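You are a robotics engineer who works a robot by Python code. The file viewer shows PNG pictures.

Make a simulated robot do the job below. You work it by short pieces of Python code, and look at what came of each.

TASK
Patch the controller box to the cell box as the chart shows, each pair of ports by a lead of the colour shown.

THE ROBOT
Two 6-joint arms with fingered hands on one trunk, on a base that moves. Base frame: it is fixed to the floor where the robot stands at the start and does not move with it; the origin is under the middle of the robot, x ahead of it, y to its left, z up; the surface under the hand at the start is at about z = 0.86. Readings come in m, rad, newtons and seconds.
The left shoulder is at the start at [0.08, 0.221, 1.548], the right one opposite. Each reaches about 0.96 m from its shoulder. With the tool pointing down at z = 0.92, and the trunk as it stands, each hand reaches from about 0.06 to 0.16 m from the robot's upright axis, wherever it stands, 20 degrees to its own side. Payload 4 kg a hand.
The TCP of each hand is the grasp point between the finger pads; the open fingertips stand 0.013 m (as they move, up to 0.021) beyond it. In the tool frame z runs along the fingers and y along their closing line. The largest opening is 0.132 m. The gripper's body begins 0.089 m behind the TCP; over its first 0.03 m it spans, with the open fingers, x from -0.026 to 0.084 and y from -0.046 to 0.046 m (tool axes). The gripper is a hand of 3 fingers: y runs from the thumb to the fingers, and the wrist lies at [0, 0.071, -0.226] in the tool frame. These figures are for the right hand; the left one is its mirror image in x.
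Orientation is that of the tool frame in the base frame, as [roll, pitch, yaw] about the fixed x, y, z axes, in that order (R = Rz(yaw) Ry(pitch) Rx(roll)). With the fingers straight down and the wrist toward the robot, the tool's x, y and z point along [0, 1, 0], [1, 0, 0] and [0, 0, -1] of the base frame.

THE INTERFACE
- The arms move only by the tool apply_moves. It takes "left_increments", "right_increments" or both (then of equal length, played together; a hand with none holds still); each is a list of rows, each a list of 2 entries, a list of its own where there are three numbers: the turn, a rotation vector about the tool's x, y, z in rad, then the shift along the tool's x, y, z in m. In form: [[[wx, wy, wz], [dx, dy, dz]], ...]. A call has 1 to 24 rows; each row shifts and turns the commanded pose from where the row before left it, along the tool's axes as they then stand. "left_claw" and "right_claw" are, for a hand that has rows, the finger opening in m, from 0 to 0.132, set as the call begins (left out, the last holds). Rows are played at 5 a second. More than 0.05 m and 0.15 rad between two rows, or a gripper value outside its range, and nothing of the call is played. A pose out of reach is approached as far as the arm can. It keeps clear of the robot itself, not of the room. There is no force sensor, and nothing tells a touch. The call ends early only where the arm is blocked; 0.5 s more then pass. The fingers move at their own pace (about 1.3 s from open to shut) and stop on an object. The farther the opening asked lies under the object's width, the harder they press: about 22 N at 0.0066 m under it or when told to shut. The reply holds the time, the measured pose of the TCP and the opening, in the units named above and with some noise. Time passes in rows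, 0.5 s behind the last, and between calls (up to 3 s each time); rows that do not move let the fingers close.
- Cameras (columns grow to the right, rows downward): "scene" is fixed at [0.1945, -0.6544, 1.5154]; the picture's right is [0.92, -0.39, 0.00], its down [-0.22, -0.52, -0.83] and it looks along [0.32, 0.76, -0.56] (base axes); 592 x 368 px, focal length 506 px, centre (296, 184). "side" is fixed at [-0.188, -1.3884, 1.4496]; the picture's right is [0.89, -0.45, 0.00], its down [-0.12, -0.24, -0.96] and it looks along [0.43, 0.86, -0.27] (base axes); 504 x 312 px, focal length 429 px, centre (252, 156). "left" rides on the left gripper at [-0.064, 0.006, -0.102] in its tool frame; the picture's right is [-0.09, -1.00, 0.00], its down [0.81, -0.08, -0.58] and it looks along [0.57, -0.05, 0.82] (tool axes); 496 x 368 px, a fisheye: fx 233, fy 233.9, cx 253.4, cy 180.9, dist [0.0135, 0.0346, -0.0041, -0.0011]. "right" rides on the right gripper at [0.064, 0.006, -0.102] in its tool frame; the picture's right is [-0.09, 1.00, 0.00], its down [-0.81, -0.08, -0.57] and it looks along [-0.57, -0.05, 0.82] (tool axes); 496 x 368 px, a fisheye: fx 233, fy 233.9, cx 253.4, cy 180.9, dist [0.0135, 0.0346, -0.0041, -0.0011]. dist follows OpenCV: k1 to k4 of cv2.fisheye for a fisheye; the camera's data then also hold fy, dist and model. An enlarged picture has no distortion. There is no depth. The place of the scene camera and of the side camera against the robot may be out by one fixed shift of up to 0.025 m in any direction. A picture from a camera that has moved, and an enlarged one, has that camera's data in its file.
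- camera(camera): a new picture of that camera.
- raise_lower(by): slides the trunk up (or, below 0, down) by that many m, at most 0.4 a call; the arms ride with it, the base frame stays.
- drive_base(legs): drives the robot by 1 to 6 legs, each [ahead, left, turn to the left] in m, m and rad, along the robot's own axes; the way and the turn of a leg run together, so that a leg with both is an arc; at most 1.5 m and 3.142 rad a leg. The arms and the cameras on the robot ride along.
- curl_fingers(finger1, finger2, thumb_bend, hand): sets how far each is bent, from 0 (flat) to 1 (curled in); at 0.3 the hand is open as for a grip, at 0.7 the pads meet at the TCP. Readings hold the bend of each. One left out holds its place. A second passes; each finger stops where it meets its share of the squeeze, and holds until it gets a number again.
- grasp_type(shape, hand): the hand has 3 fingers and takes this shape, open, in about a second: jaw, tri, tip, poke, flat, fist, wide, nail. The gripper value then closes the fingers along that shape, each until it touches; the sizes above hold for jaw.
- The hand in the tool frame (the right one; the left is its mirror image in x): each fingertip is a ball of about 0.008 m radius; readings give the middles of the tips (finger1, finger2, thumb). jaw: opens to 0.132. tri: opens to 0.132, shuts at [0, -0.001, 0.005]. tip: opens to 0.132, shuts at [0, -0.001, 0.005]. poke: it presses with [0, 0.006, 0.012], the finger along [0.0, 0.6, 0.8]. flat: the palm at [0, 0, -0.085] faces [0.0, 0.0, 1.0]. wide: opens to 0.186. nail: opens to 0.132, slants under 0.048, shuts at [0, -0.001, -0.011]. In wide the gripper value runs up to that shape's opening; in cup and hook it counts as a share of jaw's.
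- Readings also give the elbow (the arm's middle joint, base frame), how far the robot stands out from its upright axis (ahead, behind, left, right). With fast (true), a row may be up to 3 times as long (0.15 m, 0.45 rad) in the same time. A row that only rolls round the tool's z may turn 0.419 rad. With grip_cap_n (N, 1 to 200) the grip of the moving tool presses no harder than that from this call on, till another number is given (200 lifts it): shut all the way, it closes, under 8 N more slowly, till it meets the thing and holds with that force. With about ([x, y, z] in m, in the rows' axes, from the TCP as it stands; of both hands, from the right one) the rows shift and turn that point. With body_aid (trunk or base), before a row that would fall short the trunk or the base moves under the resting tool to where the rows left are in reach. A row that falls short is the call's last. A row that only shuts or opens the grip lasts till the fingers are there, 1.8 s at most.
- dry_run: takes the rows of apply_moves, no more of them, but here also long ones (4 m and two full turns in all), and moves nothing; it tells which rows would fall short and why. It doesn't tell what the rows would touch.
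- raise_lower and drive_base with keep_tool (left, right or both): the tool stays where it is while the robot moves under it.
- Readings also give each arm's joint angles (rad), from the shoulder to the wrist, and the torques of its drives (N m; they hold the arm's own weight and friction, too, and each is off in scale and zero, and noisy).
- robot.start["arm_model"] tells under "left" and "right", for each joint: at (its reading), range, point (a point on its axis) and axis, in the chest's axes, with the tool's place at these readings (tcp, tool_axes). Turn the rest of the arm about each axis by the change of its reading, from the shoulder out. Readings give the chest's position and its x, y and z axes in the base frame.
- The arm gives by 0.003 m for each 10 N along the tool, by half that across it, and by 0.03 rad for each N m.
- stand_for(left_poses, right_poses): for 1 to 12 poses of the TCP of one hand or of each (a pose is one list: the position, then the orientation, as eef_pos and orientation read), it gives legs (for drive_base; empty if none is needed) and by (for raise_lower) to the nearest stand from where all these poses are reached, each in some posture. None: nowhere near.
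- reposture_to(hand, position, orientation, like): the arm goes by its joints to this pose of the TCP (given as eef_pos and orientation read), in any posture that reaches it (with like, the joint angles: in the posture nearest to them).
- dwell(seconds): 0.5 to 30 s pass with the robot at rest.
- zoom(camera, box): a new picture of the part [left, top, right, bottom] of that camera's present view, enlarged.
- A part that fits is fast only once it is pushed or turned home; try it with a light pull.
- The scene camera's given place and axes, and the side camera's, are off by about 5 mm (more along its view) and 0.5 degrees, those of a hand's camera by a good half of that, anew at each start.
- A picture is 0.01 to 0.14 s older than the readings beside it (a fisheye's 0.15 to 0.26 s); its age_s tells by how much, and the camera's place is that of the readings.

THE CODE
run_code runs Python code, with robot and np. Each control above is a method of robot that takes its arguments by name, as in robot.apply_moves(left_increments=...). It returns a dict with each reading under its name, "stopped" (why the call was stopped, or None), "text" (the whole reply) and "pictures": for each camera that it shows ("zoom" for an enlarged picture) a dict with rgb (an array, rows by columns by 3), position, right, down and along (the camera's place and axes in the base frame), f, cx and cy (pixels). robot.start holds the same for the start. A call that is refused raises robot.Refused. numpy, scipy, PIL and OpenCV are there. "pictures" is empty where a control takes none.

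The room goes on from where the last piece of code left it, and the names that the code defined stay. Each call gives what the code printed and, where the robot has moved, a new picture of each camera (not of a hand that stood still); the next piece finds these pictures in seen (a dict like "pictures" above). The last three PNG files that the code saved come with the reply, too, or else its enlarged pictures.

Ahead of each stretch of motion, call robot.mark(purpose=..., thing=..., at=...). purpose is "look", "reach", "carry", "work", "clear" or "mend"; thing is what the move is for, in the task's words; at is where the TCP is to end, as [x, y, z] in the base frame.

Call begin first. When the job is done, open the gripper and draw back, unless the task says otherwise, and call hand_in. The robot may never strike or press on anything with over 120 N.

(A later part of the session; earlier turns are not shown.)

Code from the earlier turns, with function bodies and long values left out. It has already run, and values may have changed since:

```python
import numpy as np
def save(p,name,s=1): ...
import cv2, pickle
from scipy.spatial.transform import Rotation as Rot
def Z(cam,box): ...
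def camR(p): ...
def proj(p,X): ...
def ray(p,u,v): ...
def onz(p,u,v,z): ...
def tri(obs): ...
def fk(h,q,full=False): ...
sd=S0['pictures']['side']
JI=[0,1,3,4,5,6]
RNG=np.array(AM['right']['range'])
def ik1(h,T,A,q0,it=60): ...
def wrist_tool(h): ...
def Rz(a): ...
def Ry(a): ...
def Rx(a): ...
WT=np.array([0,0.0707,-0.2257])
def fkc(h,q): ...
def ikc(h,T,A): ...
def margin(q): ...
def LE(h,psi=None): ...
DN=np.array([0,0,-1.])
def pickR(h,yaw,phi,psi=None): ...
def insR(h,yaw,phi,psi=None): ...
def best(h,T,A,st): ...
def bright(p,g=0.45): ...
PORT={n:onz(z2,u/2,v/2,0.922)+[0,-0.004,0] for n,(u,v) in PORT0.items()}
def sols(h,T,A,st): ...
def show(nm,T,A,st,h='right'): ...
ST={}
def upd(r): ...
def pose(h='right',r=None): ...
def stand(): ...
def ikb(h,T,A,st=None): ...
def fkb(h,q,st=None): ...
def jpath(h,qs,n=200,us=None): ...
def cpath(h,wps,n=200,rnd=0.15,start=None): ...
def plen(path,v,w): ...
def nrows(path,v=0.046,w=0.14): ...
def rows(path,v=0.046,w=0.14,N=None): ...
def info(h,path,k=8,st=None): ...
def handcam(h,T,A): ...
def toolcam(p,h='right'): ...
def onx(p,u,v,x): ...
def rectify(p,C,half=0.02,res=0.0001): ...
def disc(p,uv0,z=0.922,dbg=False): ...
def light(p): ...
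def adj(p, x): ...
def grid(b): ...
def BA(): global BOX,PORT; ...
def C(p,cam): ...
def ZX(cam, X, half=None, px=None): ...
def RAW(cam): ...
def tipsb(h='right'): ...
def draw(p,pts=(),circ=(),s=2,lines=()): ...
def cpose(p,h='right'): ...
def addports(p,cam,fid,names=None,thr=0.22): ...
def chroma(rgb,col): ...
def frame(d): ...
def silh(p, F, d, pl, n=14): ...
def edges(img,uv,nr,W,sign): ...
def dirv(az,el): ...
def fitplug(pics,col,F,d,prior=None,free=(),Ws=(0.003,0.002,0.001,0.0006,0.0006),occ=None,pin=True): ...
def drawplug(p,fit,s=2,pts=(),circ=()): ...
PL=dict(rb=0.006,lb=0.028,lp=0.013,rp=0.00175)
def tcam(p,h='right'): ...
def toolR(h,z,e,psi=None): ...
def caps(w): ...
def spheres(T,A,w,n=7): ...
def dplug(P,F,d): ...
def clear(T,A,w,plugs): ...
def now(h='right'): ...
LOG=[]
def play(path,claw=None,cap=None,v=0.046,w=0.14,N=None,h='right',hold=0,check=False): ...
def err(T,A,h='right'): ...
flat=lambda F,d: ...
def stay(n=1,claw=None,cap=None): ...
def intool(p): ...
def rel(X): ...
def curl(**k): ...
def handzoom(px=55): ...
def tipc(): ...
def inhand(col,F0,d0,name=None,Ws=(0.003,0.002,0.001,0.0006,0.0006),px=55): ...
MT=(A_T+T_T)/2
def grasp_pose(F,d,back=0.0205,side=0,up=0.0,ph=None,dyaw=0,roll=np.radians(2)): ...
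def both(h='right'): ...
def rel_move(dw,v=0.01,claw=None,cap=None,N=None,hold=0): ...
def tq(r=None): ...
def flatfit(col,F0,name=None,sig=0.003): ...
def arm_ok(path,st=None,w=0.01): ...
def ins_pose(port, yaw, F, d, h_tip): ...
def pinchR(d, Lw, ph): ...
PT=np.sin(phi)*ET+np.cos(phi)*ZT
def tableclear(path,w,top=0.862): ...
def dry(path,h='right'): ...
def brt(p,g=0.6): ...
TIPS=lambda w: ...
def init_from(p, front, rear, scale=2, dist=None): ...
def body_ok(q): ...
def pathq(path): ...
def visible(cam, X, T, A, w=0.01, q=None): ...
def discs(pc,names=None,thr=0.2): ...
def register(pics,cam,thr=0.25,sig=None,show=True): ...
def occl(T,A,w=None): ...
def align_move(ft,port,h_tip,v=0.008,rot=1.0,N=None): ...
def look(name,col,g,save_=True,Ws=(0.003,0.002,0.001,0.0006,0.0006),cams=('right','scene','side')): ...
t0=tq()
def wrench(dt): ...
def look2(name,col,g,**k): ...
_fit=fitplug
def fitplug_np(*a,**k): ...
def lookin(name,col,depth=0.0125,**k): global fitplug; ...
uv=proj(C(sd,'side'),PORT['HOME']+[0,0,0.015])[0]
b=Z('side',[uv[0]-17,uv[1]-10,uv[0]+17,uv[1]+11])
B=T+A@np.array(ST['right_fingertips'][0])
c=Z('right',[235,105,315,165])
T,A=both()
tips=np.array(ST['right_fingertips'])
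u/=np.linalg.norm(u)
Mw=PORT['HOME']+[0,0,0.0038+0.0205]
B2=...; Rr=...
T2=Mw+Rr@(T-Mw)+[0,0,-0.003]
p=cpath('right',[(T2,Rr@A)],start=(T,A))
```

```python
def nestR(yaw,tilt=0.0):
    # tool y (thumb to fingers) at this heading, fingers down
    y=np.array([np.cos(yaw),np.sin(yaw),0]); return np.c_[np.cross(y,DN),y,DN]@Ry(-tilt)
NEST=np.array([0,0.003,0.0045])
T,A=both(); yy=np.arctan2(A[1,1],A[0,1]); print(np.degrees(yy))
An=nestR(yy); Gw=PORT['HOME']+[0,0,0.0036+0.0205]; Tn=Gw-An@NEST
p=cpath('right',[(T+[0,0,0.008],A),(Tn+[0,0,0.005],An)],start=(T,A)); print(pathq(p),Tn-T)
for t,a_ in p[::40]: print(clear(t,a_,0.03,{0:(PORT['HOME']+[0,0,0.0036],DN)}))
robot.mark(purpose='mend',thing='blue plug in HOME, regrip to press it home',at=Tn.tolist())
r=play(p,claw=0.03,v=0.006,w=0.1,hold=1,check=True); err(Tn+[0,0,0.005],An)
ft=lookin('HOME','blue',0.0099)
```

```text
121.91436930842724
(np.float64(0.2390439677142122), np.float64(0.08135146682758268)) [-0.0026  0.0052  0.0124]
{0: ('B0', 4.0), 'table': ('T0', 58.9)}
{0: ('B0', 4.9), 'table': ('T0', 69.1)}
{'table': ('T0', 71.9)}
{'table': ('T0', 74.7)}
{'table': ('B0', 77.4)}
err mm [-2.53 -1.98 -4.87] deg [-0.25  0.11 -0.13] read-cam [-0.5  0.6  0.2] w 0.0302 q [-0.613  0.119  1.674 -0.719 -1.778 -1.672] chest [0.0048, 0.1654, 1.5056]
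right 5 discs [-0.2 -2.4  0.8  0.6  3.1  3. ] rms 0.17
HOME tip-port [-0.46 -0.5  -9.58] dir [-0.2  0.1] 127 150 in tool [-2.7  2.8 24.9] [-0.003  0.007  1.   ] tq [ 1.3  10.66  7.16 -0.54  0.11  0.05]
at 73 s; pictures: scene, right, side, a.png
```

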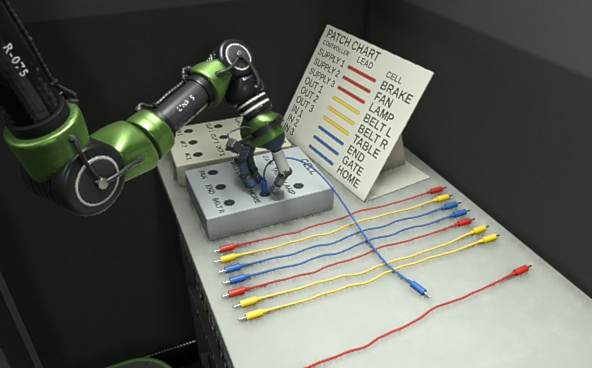

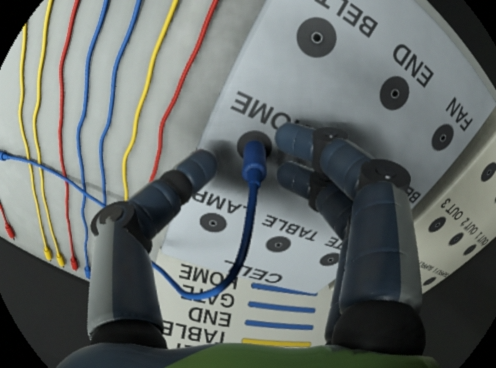

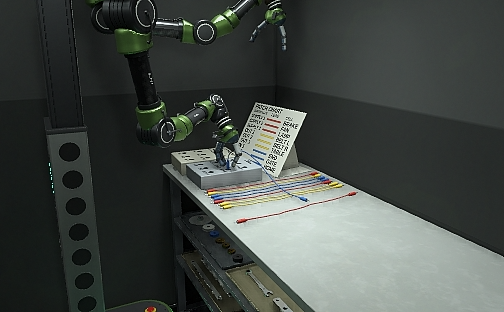

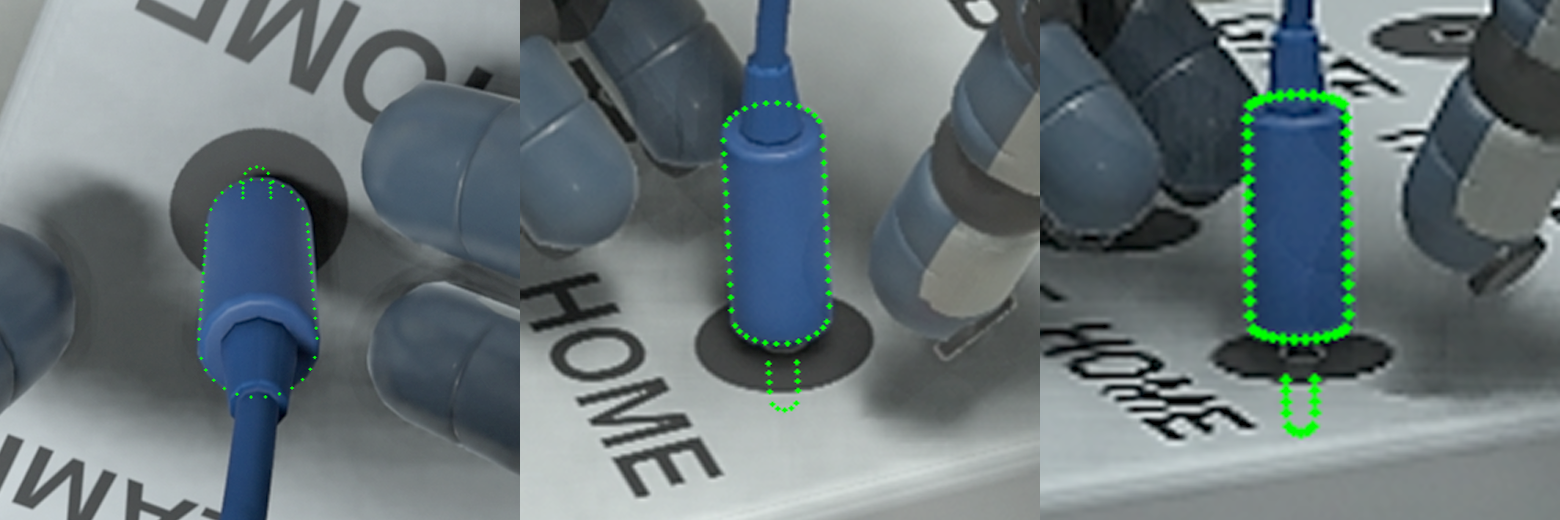

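```python
T,A=both(); t0=tq()
r=rel_move(A@np.array([-0.0026,-0.0002,-0.0012]),v=0.004)
t0=tq()
r=stay(1,claw=0.0); print(r['right_bend'],r['right_fingertips'],r['right_gripper_width'],wrench(tq()-t0))
robot.mark(purpose='work',thing='blue plug into HOME',at=(T+[0,0,-0.005]).tolist())
r=rel_move([0,0,-0.008],v=0.003,hold=1); print(r['right_bend'],r['right_fingertips'],r['right_gripper_width'],wrench(tq()-t0))
ft=lookin('HOME','blue',0.0115)
```

```text
[0.73, 0.68, 0.71] [[0.0118, 0.0009, 0.0015], [-0.0118, 0.0128, 0.0049], [-0.0001, -0.0043, 0.0029]] 0.0004 [ 2.696  -2.2664 -1.2287]
[0.74, 0.68, 0.72] [[0.0126, -0.0005, 0.0024], [-0.0119, 0.012, 0.0038], [-0.0003, -0.0038, 0.0023]] 0.0008 [ 4.5677 -4.316  10.9523]
right 3 discs [ 0.7 -2.1 -0.  -0.4 -1.8  6.6] rms 0.22
HOME tip-port [-1.51  1.21 -8.8 ] dir [-1.9  5.5] 61 84 in tool [ 0.5  6.4 22. ] [-0.025  0.1    0.995] tq [-0.82  5.81  3.25  1.67 -0.2  -0.05]
at 78 s; pictures: scene, right, side, a.png
```

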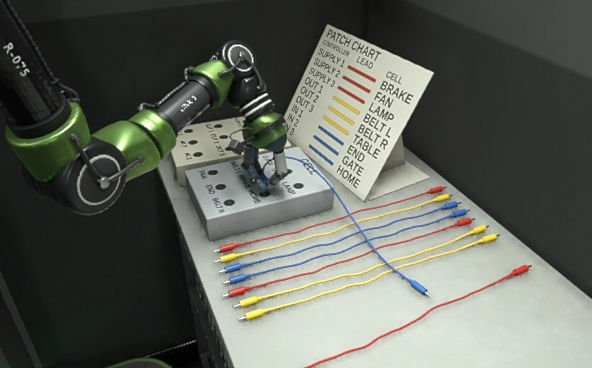

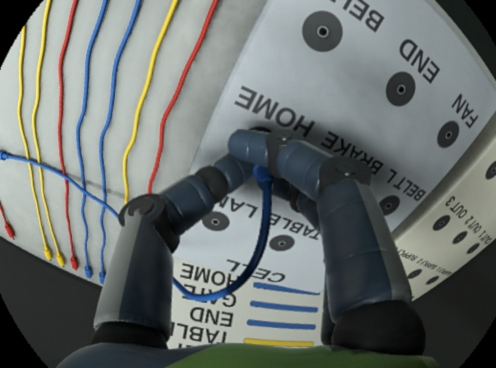

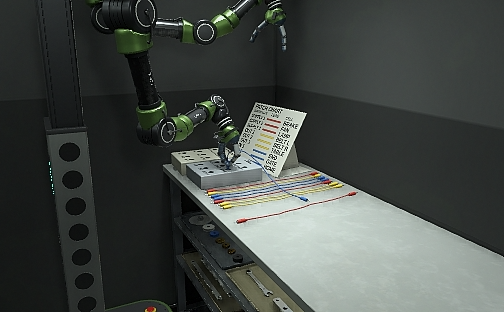

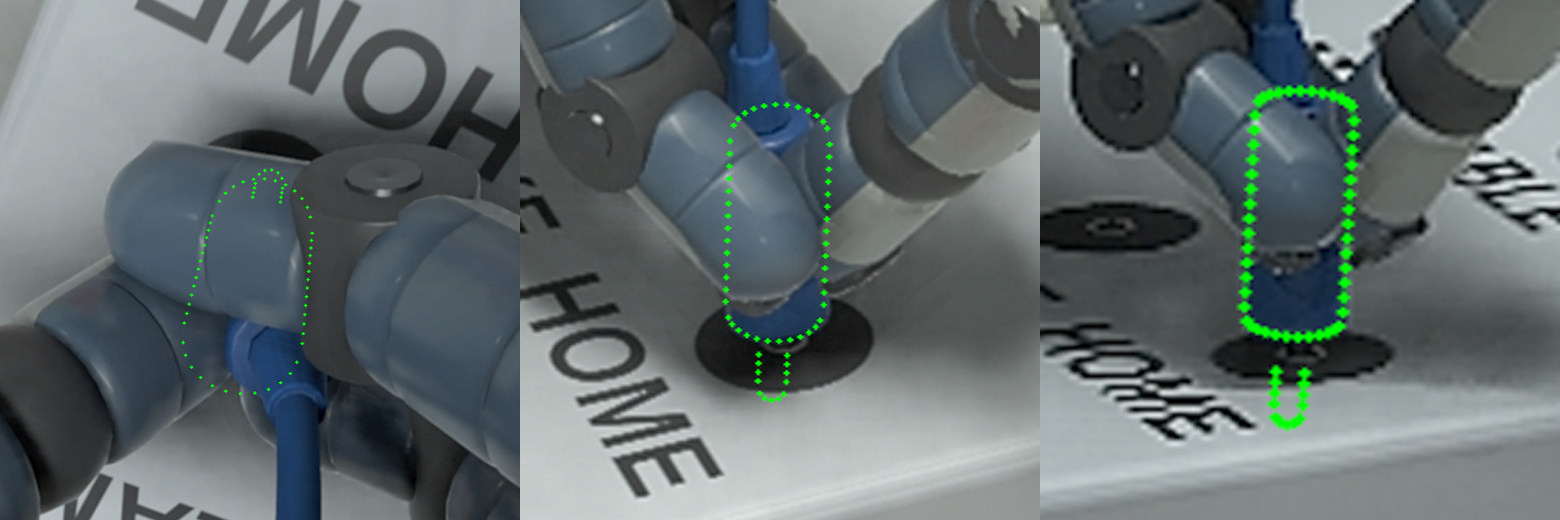

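```python
r=rel_move([0.003,-0.003,0],v=0.003,hold=1); print(r['right_bend'],r['right_fingertips'],wrench(tq()-t0))
def gapview(name,fn='b.png'):
    P=PORT[name]; ims=[]
    for cam,hw in (('scene',16),('side',11)):
        uv=proj(C(RAW(cam),cam),P+[0,0,0.02])[0]; p=C(Z(cam,[uv[0]-hw*1.6,uv[1]-hw,uv[0]+hw*1.6,uv[1]+hw]),cam)
        th=np.linspace(0,2*np.pi,40); ring=lambda z:P+np.c_[0.006*np.cos(th),0.006*np.sin(th),np.full(40,z)]
        im=draw(brt(p,0.7),lines=[ring(0.0),ring(0.028)]); H,W=im.shape[:2]; ims.append(cv2.resize(im[:,W//2-H//2:W//2+H//2],(700,700),interpolation=cv2.INTER_AREA))
    save(np.hstack(ims),fn)
gapview('HOME','a.png')
r=rel_move([0,0,-0.005],v=0.003,hold=1); print(r['right_bend'],r['right_fingertips'],wrench(tq()-t0))
gapview('HOME','b.png')
```

```text
[0.74, 0.68, 0.72] [[0.0118, 0.0007, 0.0016], [-0.0119, 0.012, 0.0038], [-0.0002, -0.0025, 0.0016]] [ 1.7523 -0.1027  7.7577]
[0.74, 0.69, 0.73] [[0.0118, 0.0007, 0.0016], [-0.0126, 0.0111, 0.0034], [-0.0003, -0.0019, 0.0005]] [ 2.6106 -0.0943  9.101 ]
at 80 s; pictures: scene, right, side, a.png, b.png
```

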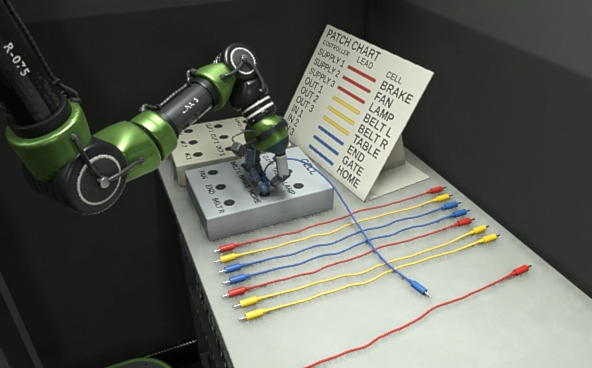

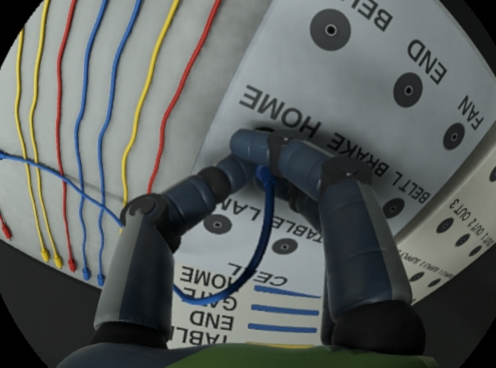

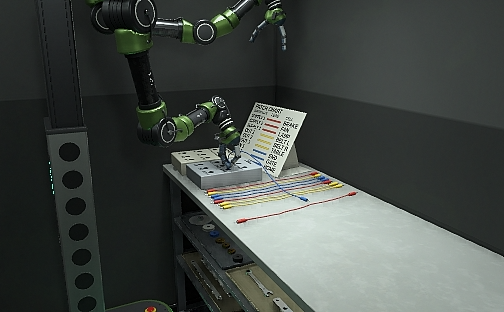

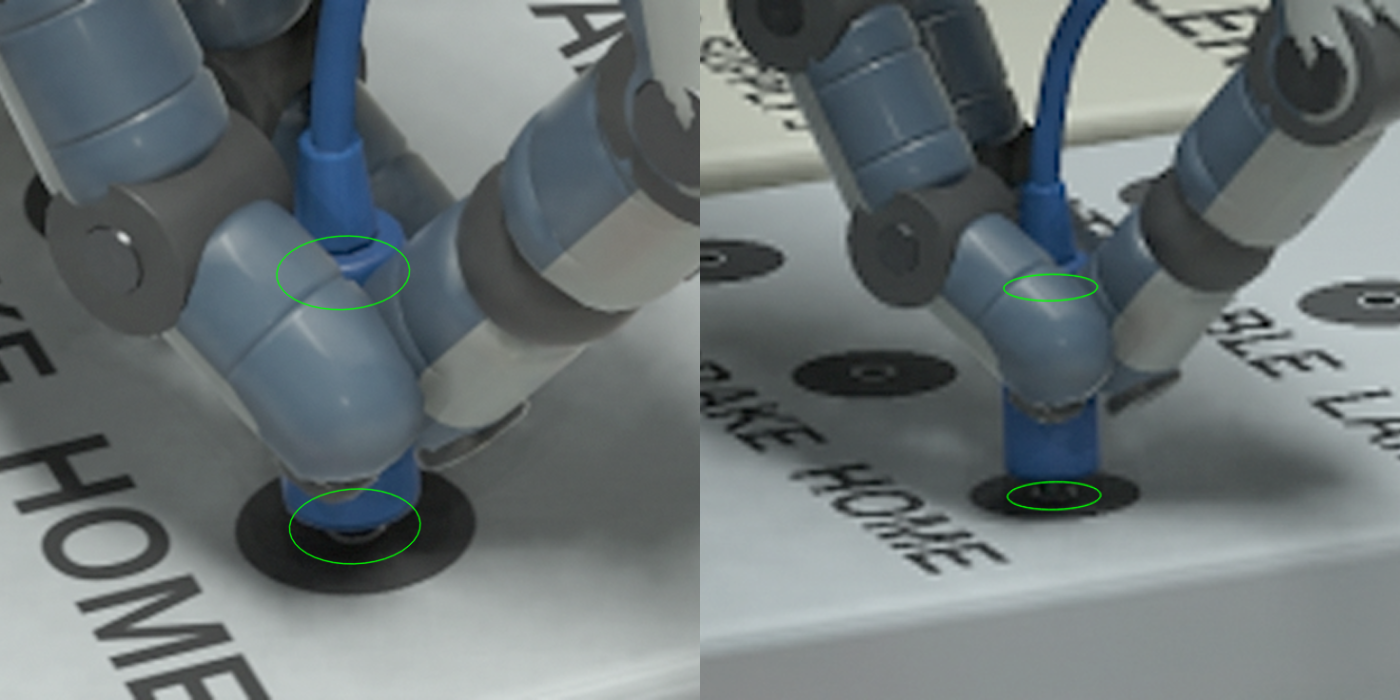

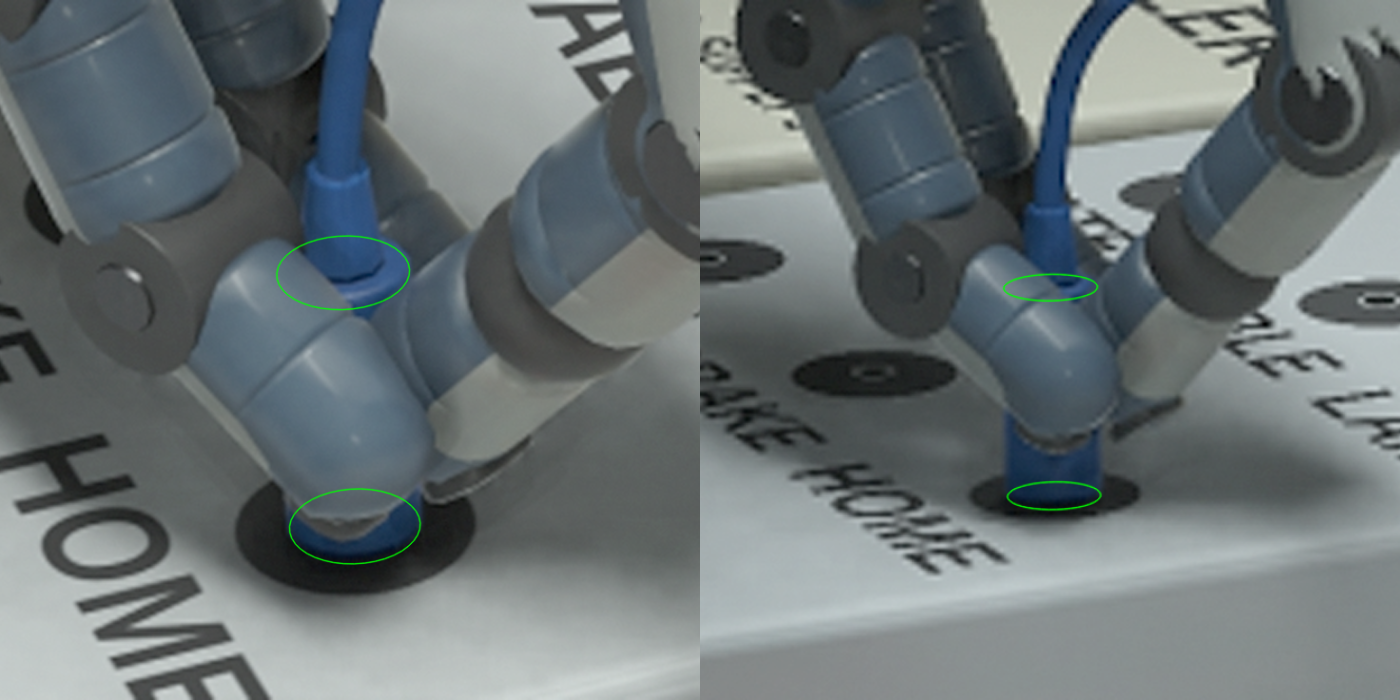

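```python
T,A=both()
r=play(cpath('right',[(T+[0,0,-0.002],A)],start=(T,A)),v=0.003); print(wrench(tq()-t0)); gapview('HOME','a.png')
r=rel_move([0.0008,0,0.0095],v=0.004); print(wrench(tq()-t0),r['right_bend']); gapview('HOME','b.png')
```

```text
[ 2.9252 -0.9407 11.6287]
[ 3.6017 -0.4059 -6.6122] [0.73, 0.71, 0.74]
at 81 s; pictures: scene, side, a.png, b.png
```

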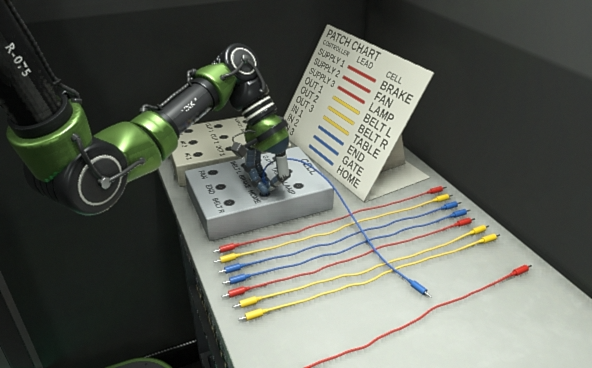

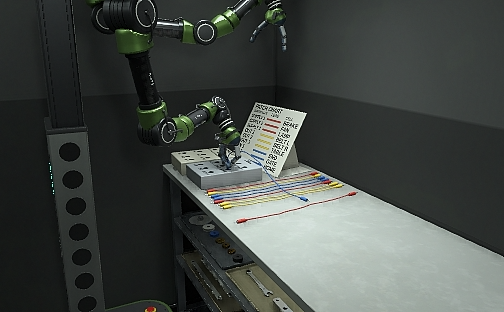

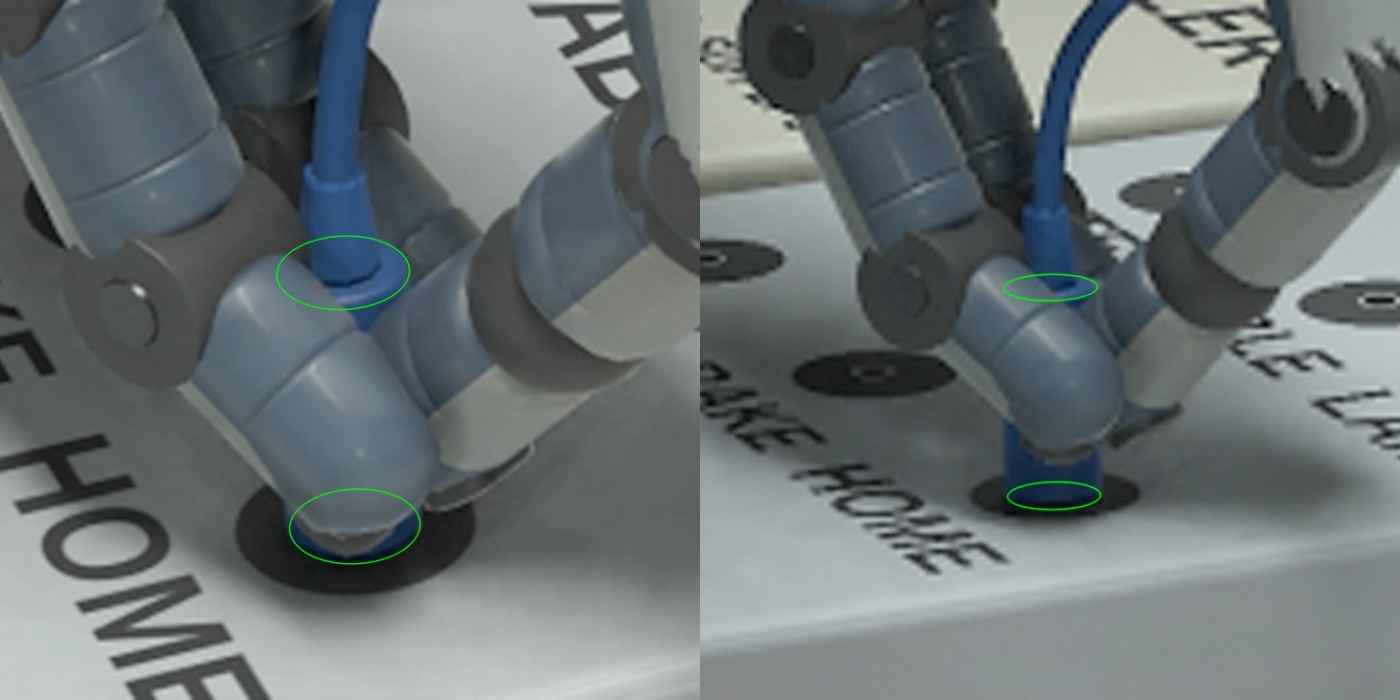

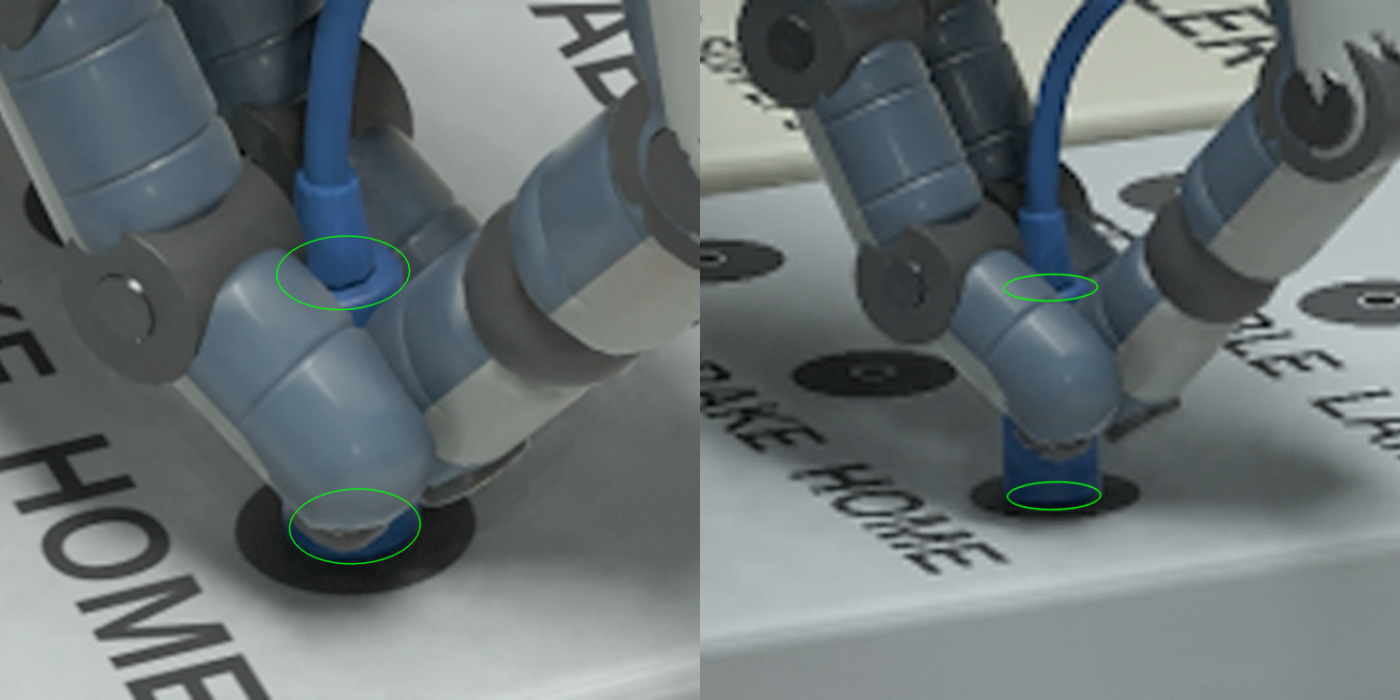

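```python
def findplug(col,uv_rear,uv_front,cam='scene',z=0.866,fn='a.png',extra=('side',),src=None):
    s0=C(RAW(cam),cam) if src is None else src; a_=onz(s0,*uv_rear,z); b_=onz(s0,*uv_front,z); d=(b_-a_)/np.linalg.norm(b_-a_); c=(a_+b_)/2
    pics=[C(ZX(k,c),k) for k in (cam,)+tuple(extra)]
    ft=fitplug(pics[:1],col,c+0.014*d,d,prior=lambda F,d:[(F[2]-z)/1e-4,d[2]/0.01],Ws=(0.006,0.004,0.003,0.002,0.001))
    ft=fitplug(pics,col,ft['F'],ft['d'],prior=lambda F,d:[(F[2]-z)/0.0007,d[2]/0.05],Ws=(0.002,0.001,0.0006))
    print(ft['F'],ft['d'],'yaw',np.degrees(np.arctan2(ft['d'][1],ft['d'][0])).round(1),ft['inl'],ft['n'])
    if fn: save(drawplug(pics[0],ft),fn)
    return ft
P2=findplug('blue',(411,284),(423,293))
Tg,Ag=grasp_pose(P2['F'],P2['d']); q=ikb('right',Tg,Ag); print(q,margin(q) if q is not None else None)
```

```text
[ 0.6436 -0.18    0.8669] [ 0.2393 -0.9709  0.0044] yaw -76.2 88 106
[-0.1566  0.3439  0.      0.8233 -1.115  -0.6588  3.04  ] -0.038063306483125725
at 81 s; pictures: a.png
```

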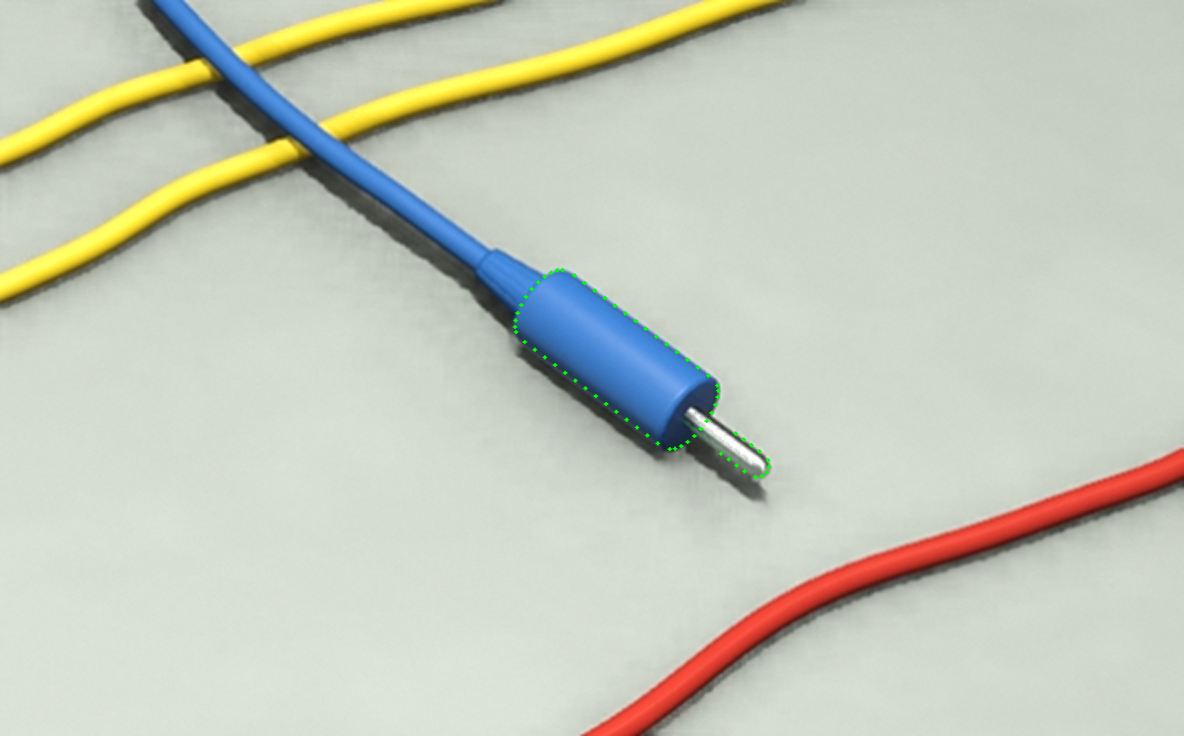

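```python
import inspect
print(RNG, WT)
print({k:ST[k] for k in ST if k.startswith('right') or 'chest' in k or 'robot' in k or 'trunk' in k})
save(brt(RAW('scene'),0.8),'a.png',2); save(brt(RAW('left'),0.8),'b.png',2); save(brt(RAW('right'),0.8),'c.png',2)
```

```text
[[-1.8675  1.8675]
 [-1.1519  2.1642]
 [ 0.      0.    ]
 [ 0.0349  2.5656]
 [-2.8623  2.8623]
 [-2.0071  2.0071]
 [-3.002   3.002 ]] [ 0.      0.0707 -0.2257]
{'right_eef_pos': [0.4739, 0.1233, 0.9421], 'right_orientation': [3.141, -0.011, -2.583], 'right_gripper_width': 0.0, 'right_shape': 'tip', 'right_bend': [0.73, 0.71, 0.74], 'right_fingertips': [[0.0109, 0.0013, 0.0018], [-0.0118, 0.0083, 0.0031], [0.0002, -0.0004, 0.0013]], 'right_joint angles': [-0.597, 0.127, 0.0, 1.644, -0.714, -1.752, -1.676], 'right_joint torques': [0.2, 11.15, -1.29, 9.25, -0.53, -0.44, -0.23], 'right_elbow': [0.1528, -0.0091, 1.1371], 'trunk travel left (down, up)': [-0.76, 0.08], 'robot x, y, heading': [-0.001, 0.1626, 0.002], 'chest position': [0.0063, 0.1643, 1.5062], 'chest axes': [[1.0, 0.0012, -0.0041], [-0.0012, 1.0, -0.0003], [0.0041, 0.0003, 1.0]], "right joints allow a turn about the tool's z of": [0.349, -1.222]}
at 81 s; pictures: a.png, b.png, c.png
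```

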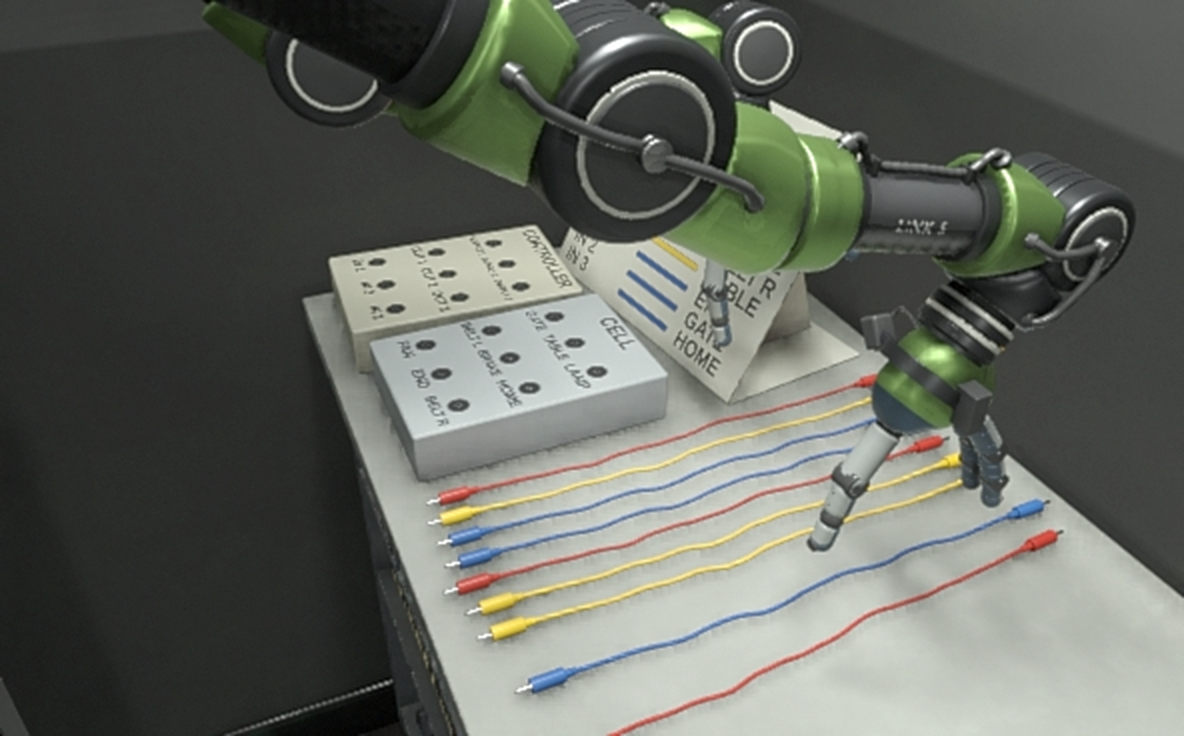

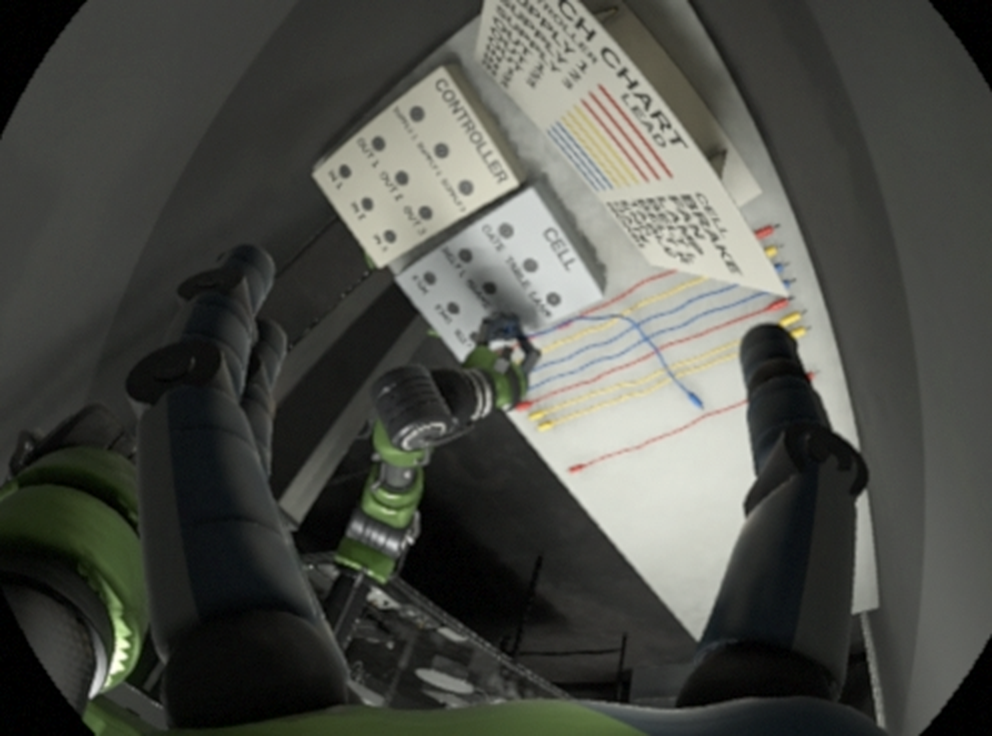

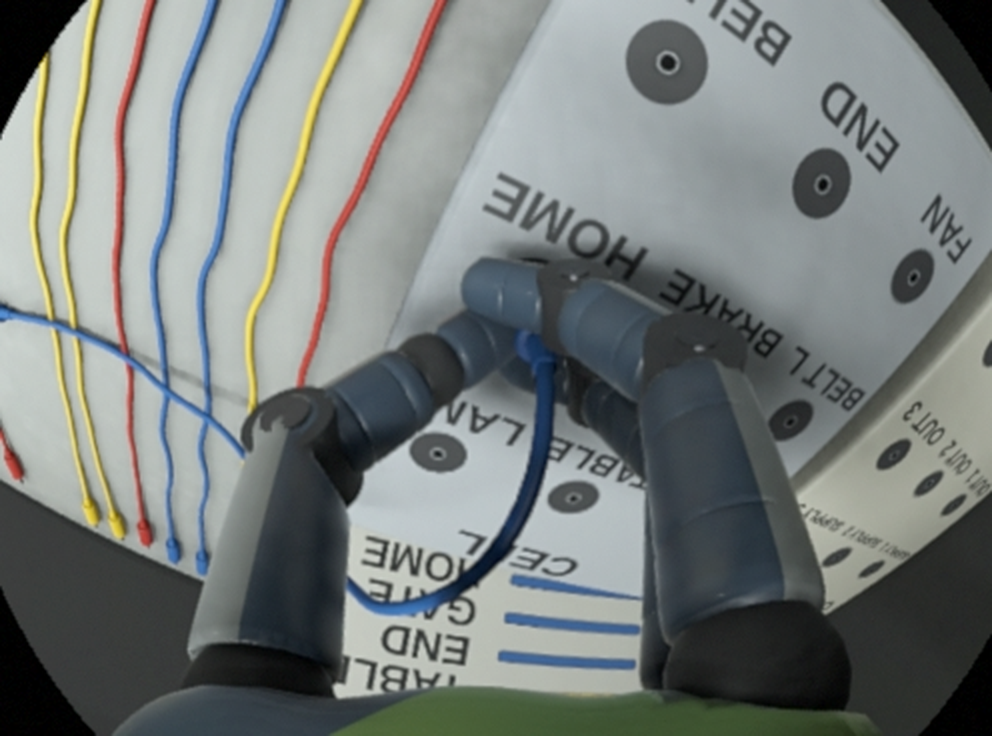

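```python
def fresh(cam): return C(robot.camera(camera=cam)['pictures'][cam],cam)
save(brt(fresh('scene'),0.8),'a.png',2); save(brt(fresh('side'),0.8),'b.png',2)
print(P2['F'],P2['d'])
for f in [findplug]: pass
print(ST["right joints allow a turn about the tool's z of"])
```

```text
[ 0.6436 -0.18    0.8669] [ 0.2393 -0.9709  0.0044]
[0.349, -1.222]
at 81 s; pictures: a.png, b.png
```

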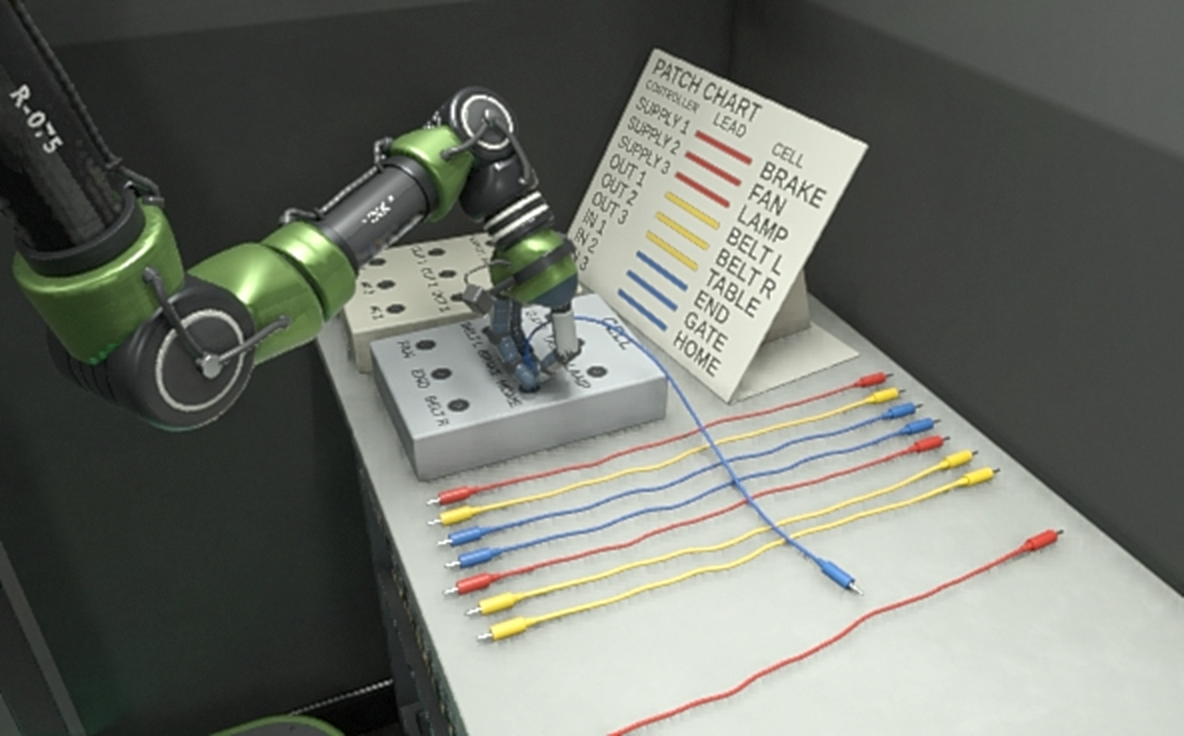

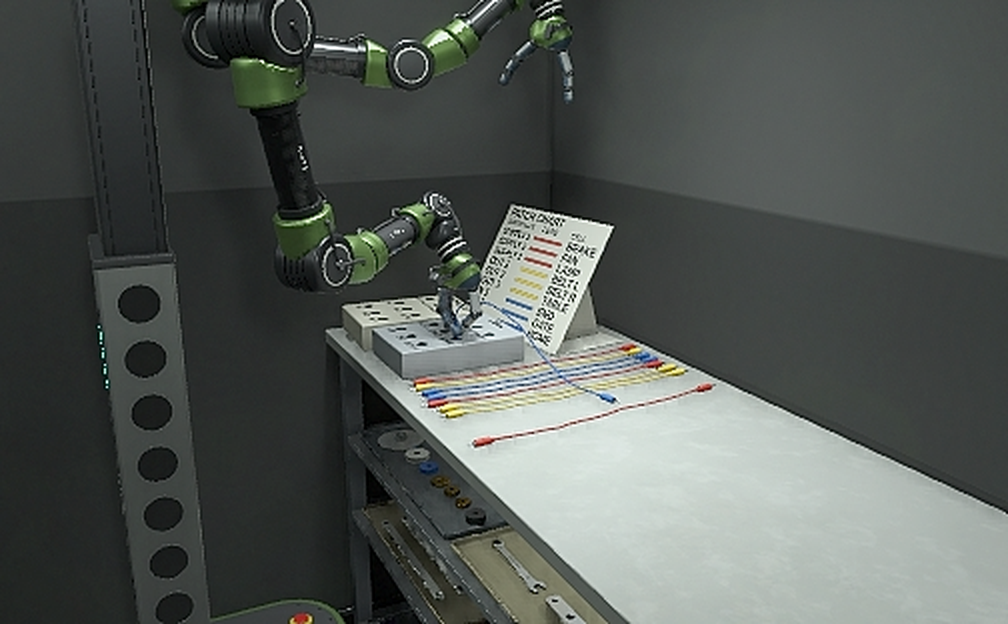

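```python
np.set_printoptions(precision=2,suppress=True,linewidth=200)
st0=stand()
for tz in (1.4,1.506,1.58):
  for dy in (0,10,20):
    T,A=grasp_pose(P2['F'],P2['d'],dyaw=np.radians(dy)); ss=sols('right',T,A,(st0[0],st0[1],st0[2],tz))
    print(tz,dy,[(q[JI],round(margin(q),2),round(body_ok(q),2)) for q in ss])
Ft=MT+0.0205*PT
for nm in ('IN 3','SUPPLY 3','OUT 1'):
  for yw in (-90,-60,-30,0,30,60,90):
    T,A=ins_pose(PORT[nm],np.radians(yw),Ft,PT,0.0); ss=sols('right',T,A,st0)
    print(nm,yw,[(q[JI],round(margin(q),2),round(body_ok(q),2)) for q in ss],'W',T+A@WT)
np.set_printoptions(precision=4)
```

```text
1.4 0 [(array([-0.16,  0.23,  1.32, -0.79, -0.88,  2.6 ]), np.float64(0.41), np.float64(0.22)), (array([-0.16,  0.23,  1.32,  2.35,  0.88, -0.55]), np.float64(0.51), np.float64(0.22))]
1.4 10 [(array([-0.12,  0.13,  1.44, -0.64, -0.76,  2.36]), np.float64(0.64), np.float64(0.19)), (array([-0.12,  0.13,  1.44,  2.5 ,  0.76, -0.78]), np.float64(0.36), np.float64(0.19))]
1.4 20 [(array([-0.07,  0.06,  1.53, -0.41, -0.66,  2.05]), np.float64(0.95), np.float64(0.16)), (array([-0.07,  0.06,  1.53,  2.74,  0.66, -1.09]), np.float64(0.13), np.float64(0.16))]
1.506 0 [(array([-0.16,  0.34,  0.82, -1.11, -0.66,  3.04]), np.float64(-0.04), np.float64(0.26)), (array([-0.16,  0.34,  0.82,  2.03,  0.66, -0.1 ]), np.float64(0.47), np.float64(0.26))]
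1.506 10 [(array([-0.12,  0.23,  0.99, -0.99, -0.52,  2.79]), np.float64(0.21), np.float64(0.22)), (array([-0.12,  0.23,  0.99,  2.15,  0.52, -0.35]), np.float64(0.64), np.float64(0.22))]
1.506 20 [(array([-0.07,  0.14,  1.1 , -0.74, -0.37,  2.42]), np.float64(0.58), np.float64(0.19)), (array([-0.07,  0.14,  1.1 ,  2.41,  0.37, -0.72]), np.float64(0.46), np.float64(0.19))]
1.58 0 []
1.58 10 []
1.58 20 [(array([-0.07,  0.34,  0.56, -1.85, -0.25, -2.7 ]), np.float64(0.21), np.float64(0.26)), (array([-0.07,  0.34,  0.56,  1.29,  0.25,  0.44]), np.float64(0.21), np.float64(0.26))]
IN 3 -90 [] W [0.44 0.47 1.15]
IN 3 -60 [(array([-1.08,  0.72,  0.67, -0.26, -2.28,  0.2 ]), np.float64(-0.28), np.float64(0.23)), (array([-1.08,  0.72,  0.67,  2.88,  2.28, -2.94]), np.float64(-0.28), np.float64(0.23))] W [0.36 0.48 1.15]
IN 3 -30 [(array([-1.16,  0.49,  1.07, -0.7 , -2.23, -0.41]), np.float64(-0.22), np.float64(0.18)), (array([-1.16,  0.49,  1.07,  2.45,  2.23,  2.74]), np.float64(-0.22), np.float64(0.18))] W [0.3  0.45 1.15]
IN 3 0 [(array([-1.2 ,  0.27,  1.4 , -0.92, -1.94, -0.88]), np.float64(0.06), np.float64(0.15)), (array([-1.2 ,  0.27,  1.4 ,  2.23,  1.94,  2.26]), np.float64(0.06), np.float64(0.15))] W [0.25 0.39 1.15]
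IN 3 30 [(array([-1.16,  0.08,  1.65, -0.91, -1.53, -1.27]), np.float64(0.48), np.float64(0.13)), (array([-1.16,  0.08,  1.65,  2.23,  1.53,  1.87]), np.float64(0.48), np.float64(0.13))] W [0.24 0.32 1.15]
IN 3 60 [(array([-1.01, -0.05,  1.79, -0.66, -1.06, -1.77]), np.float64(0.78), np.float64(0.11)), (array([-1.01, -0.05,  1.79,  2.48,  1.06,  1.37]), np.float64(0.38), np.float64(0.11))] W [0.27 0.25 1.15]
IN 3 90 [(array([-0.81, -0.04,  1.78, -0.01, -0.81, -2.61]), np.float64(0.39), np.float64(0.11)), (array([-0.81, -0.04,  1.78,  3.13,  0.81,  0.53]), np.float64(-0.27), np.float64(0.11))] W [0.33 0.21 1.15]
SUPPLY 3 -90 [] W [0.58 0.46 1.15]
SUPPLY 3 -60 [] W [0.51 0.47 1.15]
SUPPLY 3 -30 [(array([-0.94,  0.8 ,  0.52, -0.73, -1.9 , -0.42]), np.float64(0.11), np.float64(0.27)), (array([-0.94,  0.8 ,  0.52,  2.41,  1.9 ,  2.72]), np.float64(0.11), np.float64(0.27))] W [0.44 0.44 1.15]
SUPPLY 3 0 [(array([-0.94,  0.47,  1.1 , -0.92, -1.68, -0.97]), np.float64(0.33), np.float64(0.22)), (array([-0.94,  0.47,  1.1 ,  2.22,  1.68,  2.17]), np.float64(0.33), np.float64(0.22))] W [0.4  0.38 1.15]
SUPPLY 3 30 [(array([-0.87,  0.27,  1.39, -0.85, -1.27, -1.41]), np.float64(0.74), np.float64(0.19)), (array([-0.87,  0.27,  1.39,  2.29,  1.27,  1.73]), np.float64(0.57), np.float64(0.19))] W [0.39 0.31 1.15]
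SUPPLY 3 60 [(array([-0.72,  0.2 ,  1.5 , -0.46, -0.87, -2.03]), np.float64(0.97), np.float64(0.18)), (array([-0.72,  0.2 ,  1.5 ,  2.68,  0.87,  1.11]), np.float64(0.18), np.float64(0.18))] W [0.42 0.24 1.15]
SUPPLY 3 90 [(array([-0.57,  0.25,  1.42,  0.27, -0.78, -2.95]), np.float64(0.05), np.float64(0.21)), (array([-0.57,  0.25,  1.42, -2.87,  0.78,  0.19]), np.float64(-0.01), np.float64(0.21))] W [0.48 0.2  1.15]
OUT 1 -90 [] W [0.52 0.59 1.15]
OUT 1 -60 [] W [0.44 0.59 1.15]
OUT 1 -30 [] W [0.38 0.57 1.15]
OUT 1 0 [(array([-1.15,  0.81,  0.5 , -0.86, -1.68, -0.63]), np.float64(0.15), np.float64(0.22)), (array([-1.15,  0.81,  0.5 ,  2.28,  1.68,  2.51]), np.float64(0.15), np.float64(0.22))] W [0.33 0.51 1.15]
OUT 1 30 [(array([-1.11,  0.48,  1.08, -0.92, -1.39, -1.17]), np.float64(0.62), np.float64(0.19)), (array([-1.11,  0.48,  1.08,  2.22,  1.39,  1.97]), np.float64(0.62), np.float64(0.19))] W [0.33 0.44 1.15]
OUT 1 60 [(array([-1.  ,  0.34,  1.3 , -0.69, -0.97, -1.7 ]), np.float64(0.87), np.float64(0.19)), (array([-1.  ,  0.34,  1.3 ,  2.45,  0.97,  1.44]), np.float64(0.41), np.float64(0.19))] W [0.35 0.37 1.15]
OUT 1 90 [(array([-0.85,  0.34,  1.3 , -0.06, -0.71, -2.55]), np.float64(0.46), np.float64(0.2)), (array([-0.85,  0.34,  1.3 ,  3.08,  0.71,  0.6 ]), np.float64(-0.22), np.float64(0.2))] W [0.41 0.32 1.15]
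at 81 s; pictures: none, as the robot has not moved
```

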